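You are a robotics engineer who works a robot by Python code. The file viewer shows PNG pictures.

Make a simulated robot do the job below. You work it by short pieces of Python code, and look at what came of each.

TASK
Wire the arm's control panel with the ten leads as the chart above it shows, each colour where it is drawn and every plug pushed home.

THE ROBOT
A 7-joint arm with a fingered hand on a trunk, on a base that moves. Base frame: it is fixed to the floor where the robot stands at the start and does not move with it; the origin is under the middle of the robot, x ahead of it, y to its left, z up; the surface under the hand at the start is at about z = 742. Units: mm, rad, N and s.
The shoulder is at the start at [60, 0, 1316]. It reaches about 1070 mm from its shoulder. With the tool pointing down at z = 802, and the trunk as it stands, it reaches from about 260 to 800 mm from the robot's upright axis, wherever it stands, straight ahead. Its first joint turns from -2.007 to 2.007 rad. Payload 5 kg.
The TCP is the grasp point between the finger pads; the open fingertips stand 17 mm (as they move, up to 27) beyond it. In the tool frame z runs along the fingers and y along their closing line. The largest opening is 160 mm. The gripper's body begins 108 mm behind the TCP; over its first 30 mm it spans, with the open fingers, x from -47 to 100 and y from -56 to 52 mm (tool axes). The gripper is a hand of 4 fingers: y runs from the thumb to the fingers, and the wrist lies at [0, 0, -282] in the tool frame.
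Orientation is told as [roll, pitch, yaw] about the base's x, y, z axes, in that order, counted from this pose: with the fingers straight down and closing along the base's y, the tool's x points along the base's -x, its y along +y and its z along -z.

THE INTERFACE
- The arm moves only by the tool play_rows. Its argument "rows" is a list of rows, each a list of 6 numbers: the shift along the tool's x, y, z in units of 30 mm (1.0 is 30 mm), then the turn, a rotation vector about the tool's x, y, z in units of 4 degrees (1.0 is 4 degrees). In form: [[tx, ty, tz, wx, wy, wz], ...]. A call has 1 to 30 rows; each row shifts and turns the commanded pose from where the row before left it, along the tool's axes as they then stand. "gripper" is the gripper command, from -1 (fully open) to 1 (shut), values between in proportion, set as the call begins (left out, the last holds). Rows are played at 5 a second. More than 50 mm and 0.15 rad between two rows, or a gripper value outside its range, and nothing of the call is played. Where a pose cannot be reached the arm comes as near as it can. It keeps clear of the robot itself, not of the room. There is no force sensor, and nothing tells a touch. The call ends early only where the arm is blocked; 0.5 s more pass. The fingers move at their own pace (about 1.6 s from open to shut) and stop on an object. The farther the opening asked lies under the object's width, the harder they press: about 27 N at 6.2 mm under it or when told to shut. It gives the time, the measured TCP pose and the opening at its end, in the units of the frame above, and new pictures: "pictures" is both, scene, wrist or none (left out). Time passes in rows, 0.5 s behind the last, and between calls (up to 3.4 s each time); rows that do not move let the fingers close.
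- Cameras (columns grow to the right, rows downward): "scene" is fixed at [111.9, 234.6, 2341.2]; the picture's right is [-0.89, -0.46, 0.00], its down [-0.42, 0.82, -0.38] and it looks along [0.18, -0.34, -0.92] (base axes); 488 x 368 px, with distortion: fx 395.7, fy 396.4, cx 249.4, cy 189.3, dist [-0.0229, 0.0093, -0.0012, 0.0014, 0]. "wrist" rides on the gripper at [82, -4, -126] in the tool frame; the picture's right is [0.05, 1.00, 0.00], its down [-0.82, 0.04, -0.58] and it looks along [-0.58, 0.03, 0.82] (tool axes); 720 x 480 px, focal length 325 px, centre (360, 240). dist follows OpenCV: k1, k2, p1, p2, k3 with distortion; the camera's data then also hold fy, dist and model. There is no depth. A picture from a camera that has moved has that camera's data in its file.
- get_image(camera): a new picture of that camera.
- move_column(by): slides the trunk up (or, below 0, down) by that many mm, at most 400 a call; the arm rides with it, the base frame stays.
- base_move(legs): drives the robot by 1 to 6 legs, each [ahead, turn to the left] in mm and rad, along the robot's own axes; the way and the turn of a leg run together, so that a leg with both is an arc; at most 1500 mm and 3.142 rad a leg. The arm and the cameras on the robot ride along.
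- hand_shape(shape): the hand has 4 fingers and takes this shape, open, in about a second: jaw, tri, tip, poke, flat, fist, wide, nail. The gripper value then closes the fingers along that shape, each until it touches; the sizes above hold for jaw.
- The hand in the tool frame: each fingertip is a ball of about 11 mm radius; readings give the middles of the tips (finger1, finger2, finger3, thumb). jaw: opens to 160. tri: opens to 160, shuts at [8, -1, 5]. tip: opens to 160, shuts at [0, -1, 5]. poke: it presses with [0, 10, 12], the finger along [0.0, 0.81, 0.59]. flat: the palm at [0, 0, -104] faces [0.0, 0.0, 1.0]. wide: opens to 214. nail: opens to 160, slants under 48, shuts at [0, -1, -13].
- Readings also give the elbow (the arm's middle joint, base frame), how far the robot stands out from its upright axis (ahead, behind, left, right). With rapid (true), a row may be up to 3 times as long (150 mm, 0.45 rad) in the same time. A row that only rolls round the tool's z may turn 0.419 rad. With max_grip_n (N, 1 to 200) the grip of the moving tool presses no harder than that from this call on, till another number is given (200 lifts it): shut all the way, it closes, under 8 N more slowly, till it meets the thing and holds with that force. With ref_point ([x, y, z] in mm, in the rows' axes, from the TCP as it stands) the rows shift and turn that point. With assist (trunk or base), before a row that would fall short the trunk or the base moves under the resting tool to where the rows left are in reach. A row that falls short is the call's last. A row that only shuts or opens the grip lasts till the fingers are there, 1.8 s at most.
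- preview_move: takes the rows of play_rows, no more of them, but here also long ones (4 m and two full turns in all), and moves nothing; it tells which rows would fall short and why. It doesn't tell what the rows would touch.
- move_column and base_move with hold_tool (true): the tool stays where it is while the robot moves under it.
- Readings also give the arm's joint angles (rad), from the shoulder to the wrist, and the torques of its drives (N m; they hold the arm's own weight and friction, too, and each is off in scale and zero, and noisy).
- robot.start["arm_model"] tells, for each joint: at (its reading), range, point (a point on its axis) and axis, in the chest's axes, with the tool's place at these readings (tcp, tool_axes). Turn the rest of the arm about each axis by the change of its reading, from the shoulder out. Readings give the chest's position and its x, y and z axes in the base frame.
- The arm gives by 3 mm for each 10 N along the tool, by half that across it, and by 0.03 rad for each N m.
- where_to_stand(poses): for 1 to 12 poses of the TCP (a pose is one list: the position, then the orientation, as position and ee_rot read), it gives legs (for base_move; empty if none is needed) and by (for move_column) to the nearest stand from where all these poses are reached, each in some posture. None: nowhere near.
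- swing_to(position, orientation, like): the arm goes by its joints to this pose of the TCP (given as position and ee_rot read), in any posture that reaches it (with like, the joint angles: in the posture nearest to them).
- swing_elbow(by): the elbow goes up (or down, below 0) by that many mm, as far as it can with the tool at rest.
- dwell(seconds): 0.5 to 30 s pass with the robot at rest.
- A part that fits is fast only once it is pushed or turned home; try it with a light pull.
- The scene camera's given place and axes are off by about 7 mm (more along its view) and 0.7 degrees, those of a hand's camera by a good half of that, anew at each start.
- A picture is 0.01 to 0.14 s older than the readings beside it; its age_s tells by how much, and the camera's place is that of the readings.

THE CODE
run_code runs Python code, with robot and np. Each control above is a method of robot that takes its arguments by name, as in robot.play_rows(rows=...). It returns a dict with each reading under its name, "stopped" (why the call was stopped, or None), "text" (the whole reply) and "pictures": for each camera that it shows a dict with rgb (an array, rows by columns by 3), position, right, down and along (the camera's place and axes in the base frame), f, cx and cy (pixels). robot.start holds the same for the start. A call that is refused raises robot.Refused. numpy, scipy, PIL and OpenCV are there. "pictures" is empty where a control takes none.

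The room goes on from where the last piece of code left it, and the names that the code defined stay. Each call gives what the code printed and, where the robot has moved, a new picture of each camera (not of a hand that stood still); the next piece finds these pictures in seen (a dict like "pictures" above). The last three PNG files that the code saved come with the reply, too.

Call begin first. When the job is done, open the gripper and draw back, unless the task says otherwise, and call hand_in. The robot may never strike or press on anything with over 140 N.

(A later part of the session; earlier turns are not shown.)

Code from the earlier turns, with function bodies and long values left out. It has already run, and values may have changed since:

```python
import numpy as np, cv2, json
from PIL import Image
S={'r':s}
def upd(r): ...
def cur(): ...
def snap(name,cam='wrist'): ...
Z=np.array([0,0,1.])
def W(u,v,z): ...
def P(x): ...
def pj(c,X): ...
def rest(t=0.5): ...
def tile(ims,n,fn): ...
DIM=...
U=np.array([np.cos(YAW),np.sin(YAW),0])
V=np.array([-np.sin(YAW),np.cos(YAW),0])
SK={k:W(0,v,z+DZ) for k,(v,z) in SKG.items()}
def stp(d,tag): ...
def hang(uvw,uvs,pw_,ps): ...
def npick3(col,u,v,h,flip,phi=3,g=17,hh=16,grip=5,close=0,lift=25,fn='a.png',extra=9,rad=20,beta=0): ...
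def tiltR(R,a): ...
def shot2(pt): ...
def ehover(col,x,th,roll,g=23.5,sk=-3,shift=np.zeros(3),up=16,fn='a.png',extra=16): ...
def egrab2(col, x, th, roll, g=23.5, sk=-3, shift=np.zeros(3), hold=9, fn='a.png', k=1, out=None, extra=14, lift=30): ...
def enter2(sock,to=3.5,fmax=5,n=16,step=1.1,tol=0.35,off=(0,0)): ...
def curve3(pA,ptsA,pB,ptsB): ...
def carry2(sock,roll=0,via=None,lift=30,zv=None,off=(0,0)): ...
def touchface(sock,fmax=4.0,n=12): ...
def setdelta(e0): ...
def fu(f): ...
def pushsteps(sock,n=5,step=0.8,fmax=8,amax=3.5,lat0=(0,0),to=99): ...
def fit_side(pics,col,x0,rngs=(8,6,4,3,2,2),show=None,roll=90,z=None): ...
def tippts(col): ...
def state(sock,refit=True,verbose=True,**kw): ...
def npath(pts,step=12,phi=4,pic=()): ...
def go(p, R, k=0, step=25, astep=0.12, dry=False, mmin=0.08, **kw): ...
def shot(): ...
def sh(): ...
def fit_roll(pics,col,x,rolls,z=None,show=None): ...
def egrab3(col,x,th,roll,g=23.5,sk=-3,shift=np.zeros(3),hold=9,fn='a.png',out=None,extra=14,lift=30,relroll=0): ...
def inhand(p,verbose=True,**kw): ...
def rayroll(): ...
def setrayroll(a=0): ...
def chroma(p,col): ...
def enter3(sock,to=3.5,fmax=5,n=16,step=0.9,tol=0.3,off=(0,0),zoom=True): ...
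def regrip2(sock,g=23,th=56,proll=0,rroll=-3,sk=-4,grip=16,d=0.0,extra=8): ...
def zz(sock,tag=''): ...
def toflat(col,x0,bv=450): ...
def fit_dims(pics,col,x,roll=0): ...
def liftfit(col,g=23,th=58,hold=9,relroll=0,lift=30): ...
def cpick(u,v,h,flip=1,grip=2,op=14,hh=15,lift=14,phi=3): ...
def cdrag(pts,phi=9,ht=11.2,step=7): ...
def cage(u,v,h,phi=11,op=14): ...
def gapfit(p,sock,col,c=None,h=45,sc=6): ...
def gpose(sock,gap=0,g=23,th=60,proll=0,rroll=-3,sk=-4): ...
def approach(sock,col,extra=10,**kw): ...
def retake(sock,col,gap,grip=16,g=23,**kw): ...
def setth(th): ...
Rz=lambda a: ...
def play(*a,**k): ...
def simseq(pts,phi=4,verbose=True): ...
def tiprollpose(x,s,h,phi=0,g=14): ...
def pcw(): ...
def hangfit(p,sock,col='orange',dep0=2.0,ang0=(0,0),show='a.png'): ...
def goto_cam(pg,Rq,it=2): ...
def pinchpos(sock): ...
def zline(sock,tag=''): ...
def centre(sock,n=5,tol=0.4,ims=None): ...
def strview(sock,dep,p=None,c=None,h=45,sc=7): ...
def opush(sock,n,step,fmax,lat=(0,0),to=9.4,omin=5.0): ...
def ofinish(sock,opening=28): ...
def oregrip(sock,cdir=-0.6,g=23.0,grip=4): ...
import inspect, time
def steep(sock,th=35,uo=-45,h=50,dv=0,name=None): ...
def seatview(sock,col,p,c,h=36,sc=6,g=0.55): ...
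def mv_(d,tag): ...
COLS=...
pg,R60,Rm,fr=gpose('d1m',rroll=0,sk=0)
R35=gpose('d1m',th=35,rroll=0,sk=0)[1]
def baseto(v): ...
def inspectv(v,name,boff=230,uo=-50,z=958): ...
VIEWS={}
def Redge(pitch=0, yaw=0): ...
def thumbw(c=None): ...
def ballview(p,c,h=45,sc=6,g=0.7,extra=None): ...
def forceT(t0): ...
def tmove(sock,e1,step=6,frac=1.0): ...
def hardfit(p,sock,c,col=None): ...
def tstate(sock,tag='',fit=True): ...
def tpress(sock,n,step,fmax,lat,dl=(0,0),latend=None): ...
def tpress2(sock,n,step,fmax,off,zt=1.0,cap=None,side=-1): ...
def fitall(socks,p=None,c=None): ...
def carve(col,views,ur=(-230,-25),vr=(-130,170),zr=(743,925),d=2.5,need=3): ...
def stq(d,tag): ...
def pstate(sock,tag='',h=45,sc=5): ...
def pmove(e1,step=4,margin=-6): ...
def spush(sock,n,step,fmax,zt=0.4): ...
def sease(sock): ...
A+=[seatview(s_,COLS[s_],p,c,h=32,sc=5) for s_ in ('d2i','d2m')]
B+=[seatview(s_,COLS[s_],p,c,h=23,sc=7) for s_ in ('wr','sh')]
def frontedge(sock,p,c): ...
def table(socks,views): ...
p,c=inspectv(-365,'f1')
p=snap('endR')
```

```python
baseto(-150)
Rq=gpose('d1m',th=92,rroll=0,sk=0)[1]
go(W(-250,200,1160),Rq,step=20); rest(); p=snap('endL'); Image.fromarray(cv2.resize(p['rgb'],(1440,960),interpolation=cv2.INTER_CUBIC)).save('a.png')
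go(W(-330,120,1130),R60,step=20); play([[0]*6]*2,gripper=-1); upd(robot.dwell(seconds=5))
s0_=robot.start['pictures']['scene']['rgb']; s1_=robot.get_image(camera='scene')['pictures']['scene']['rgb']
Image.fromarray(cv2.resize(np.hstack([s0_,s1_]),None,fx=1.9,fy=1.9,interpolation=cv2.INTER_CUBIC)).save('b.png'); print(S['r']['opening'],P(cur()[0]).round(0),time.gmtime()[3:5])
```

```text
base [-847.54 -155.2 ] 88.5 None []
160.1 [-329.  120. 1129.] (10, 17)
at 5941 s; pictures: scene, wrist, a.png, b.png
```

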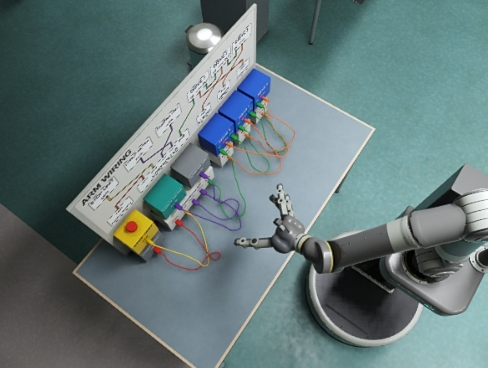

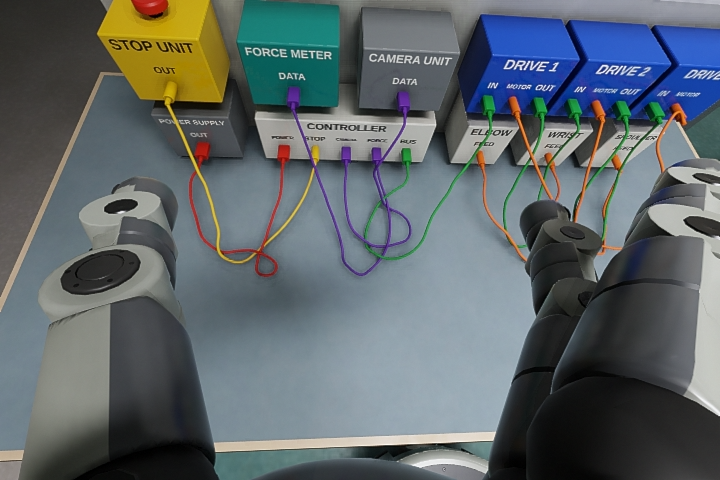

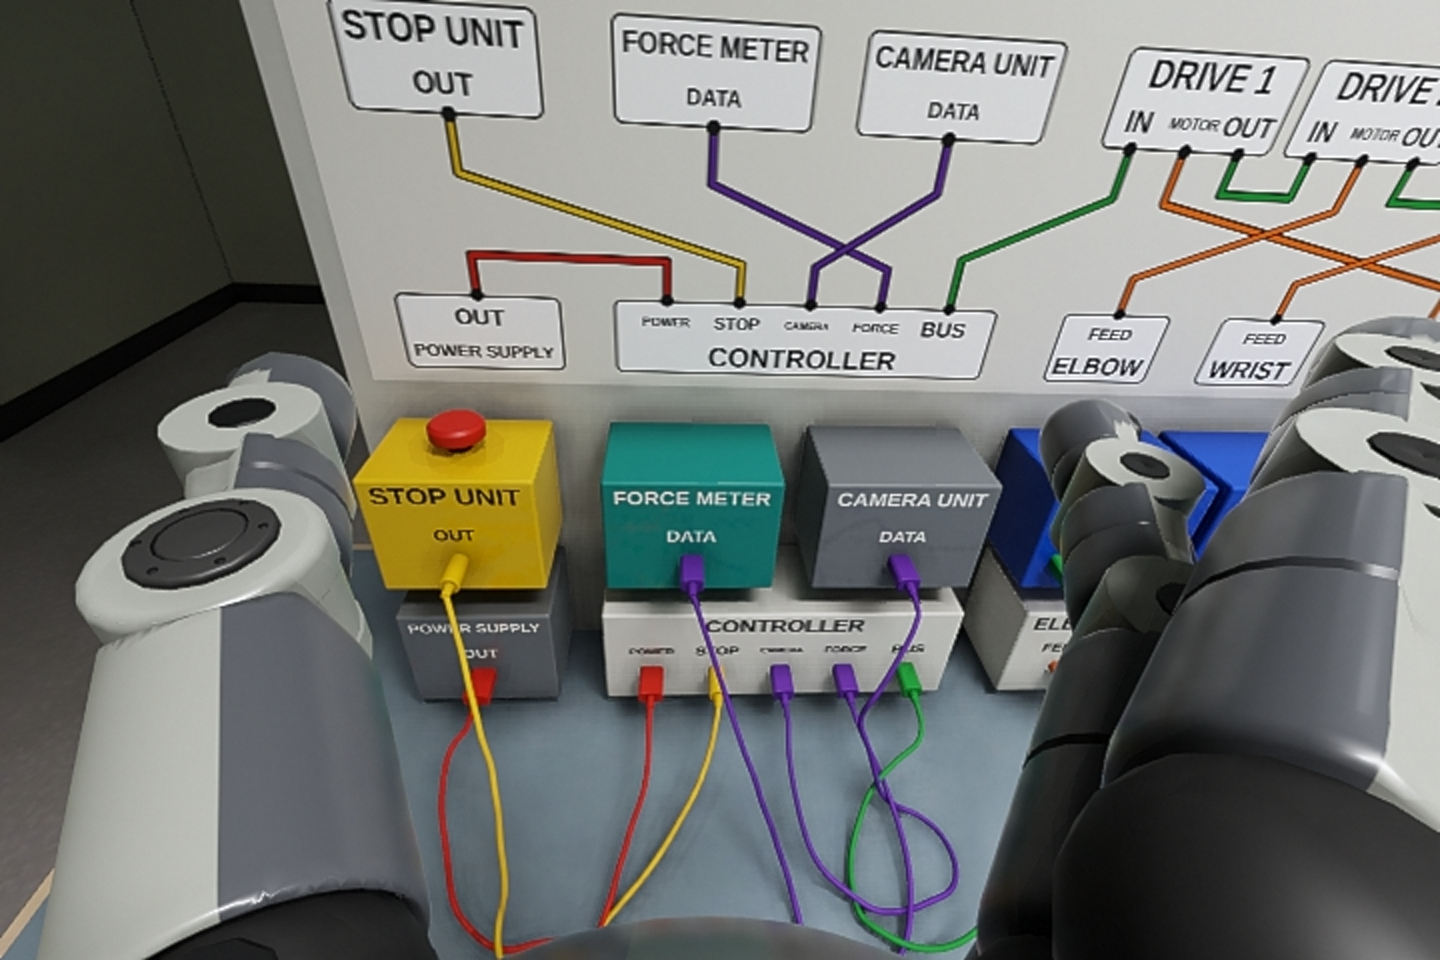

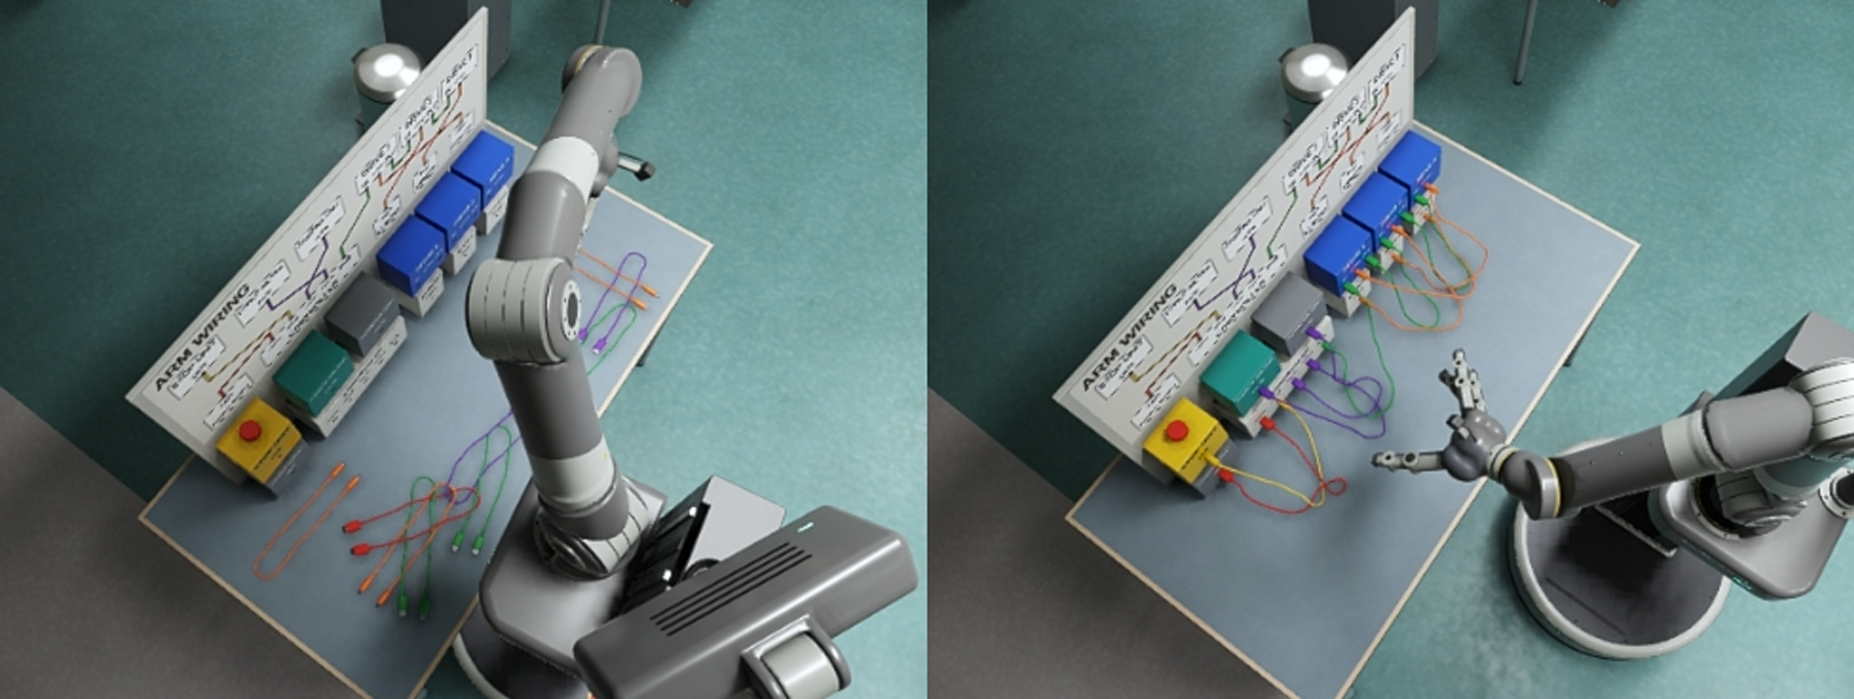

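Request:
hand_in()

```text
Handed in.
```

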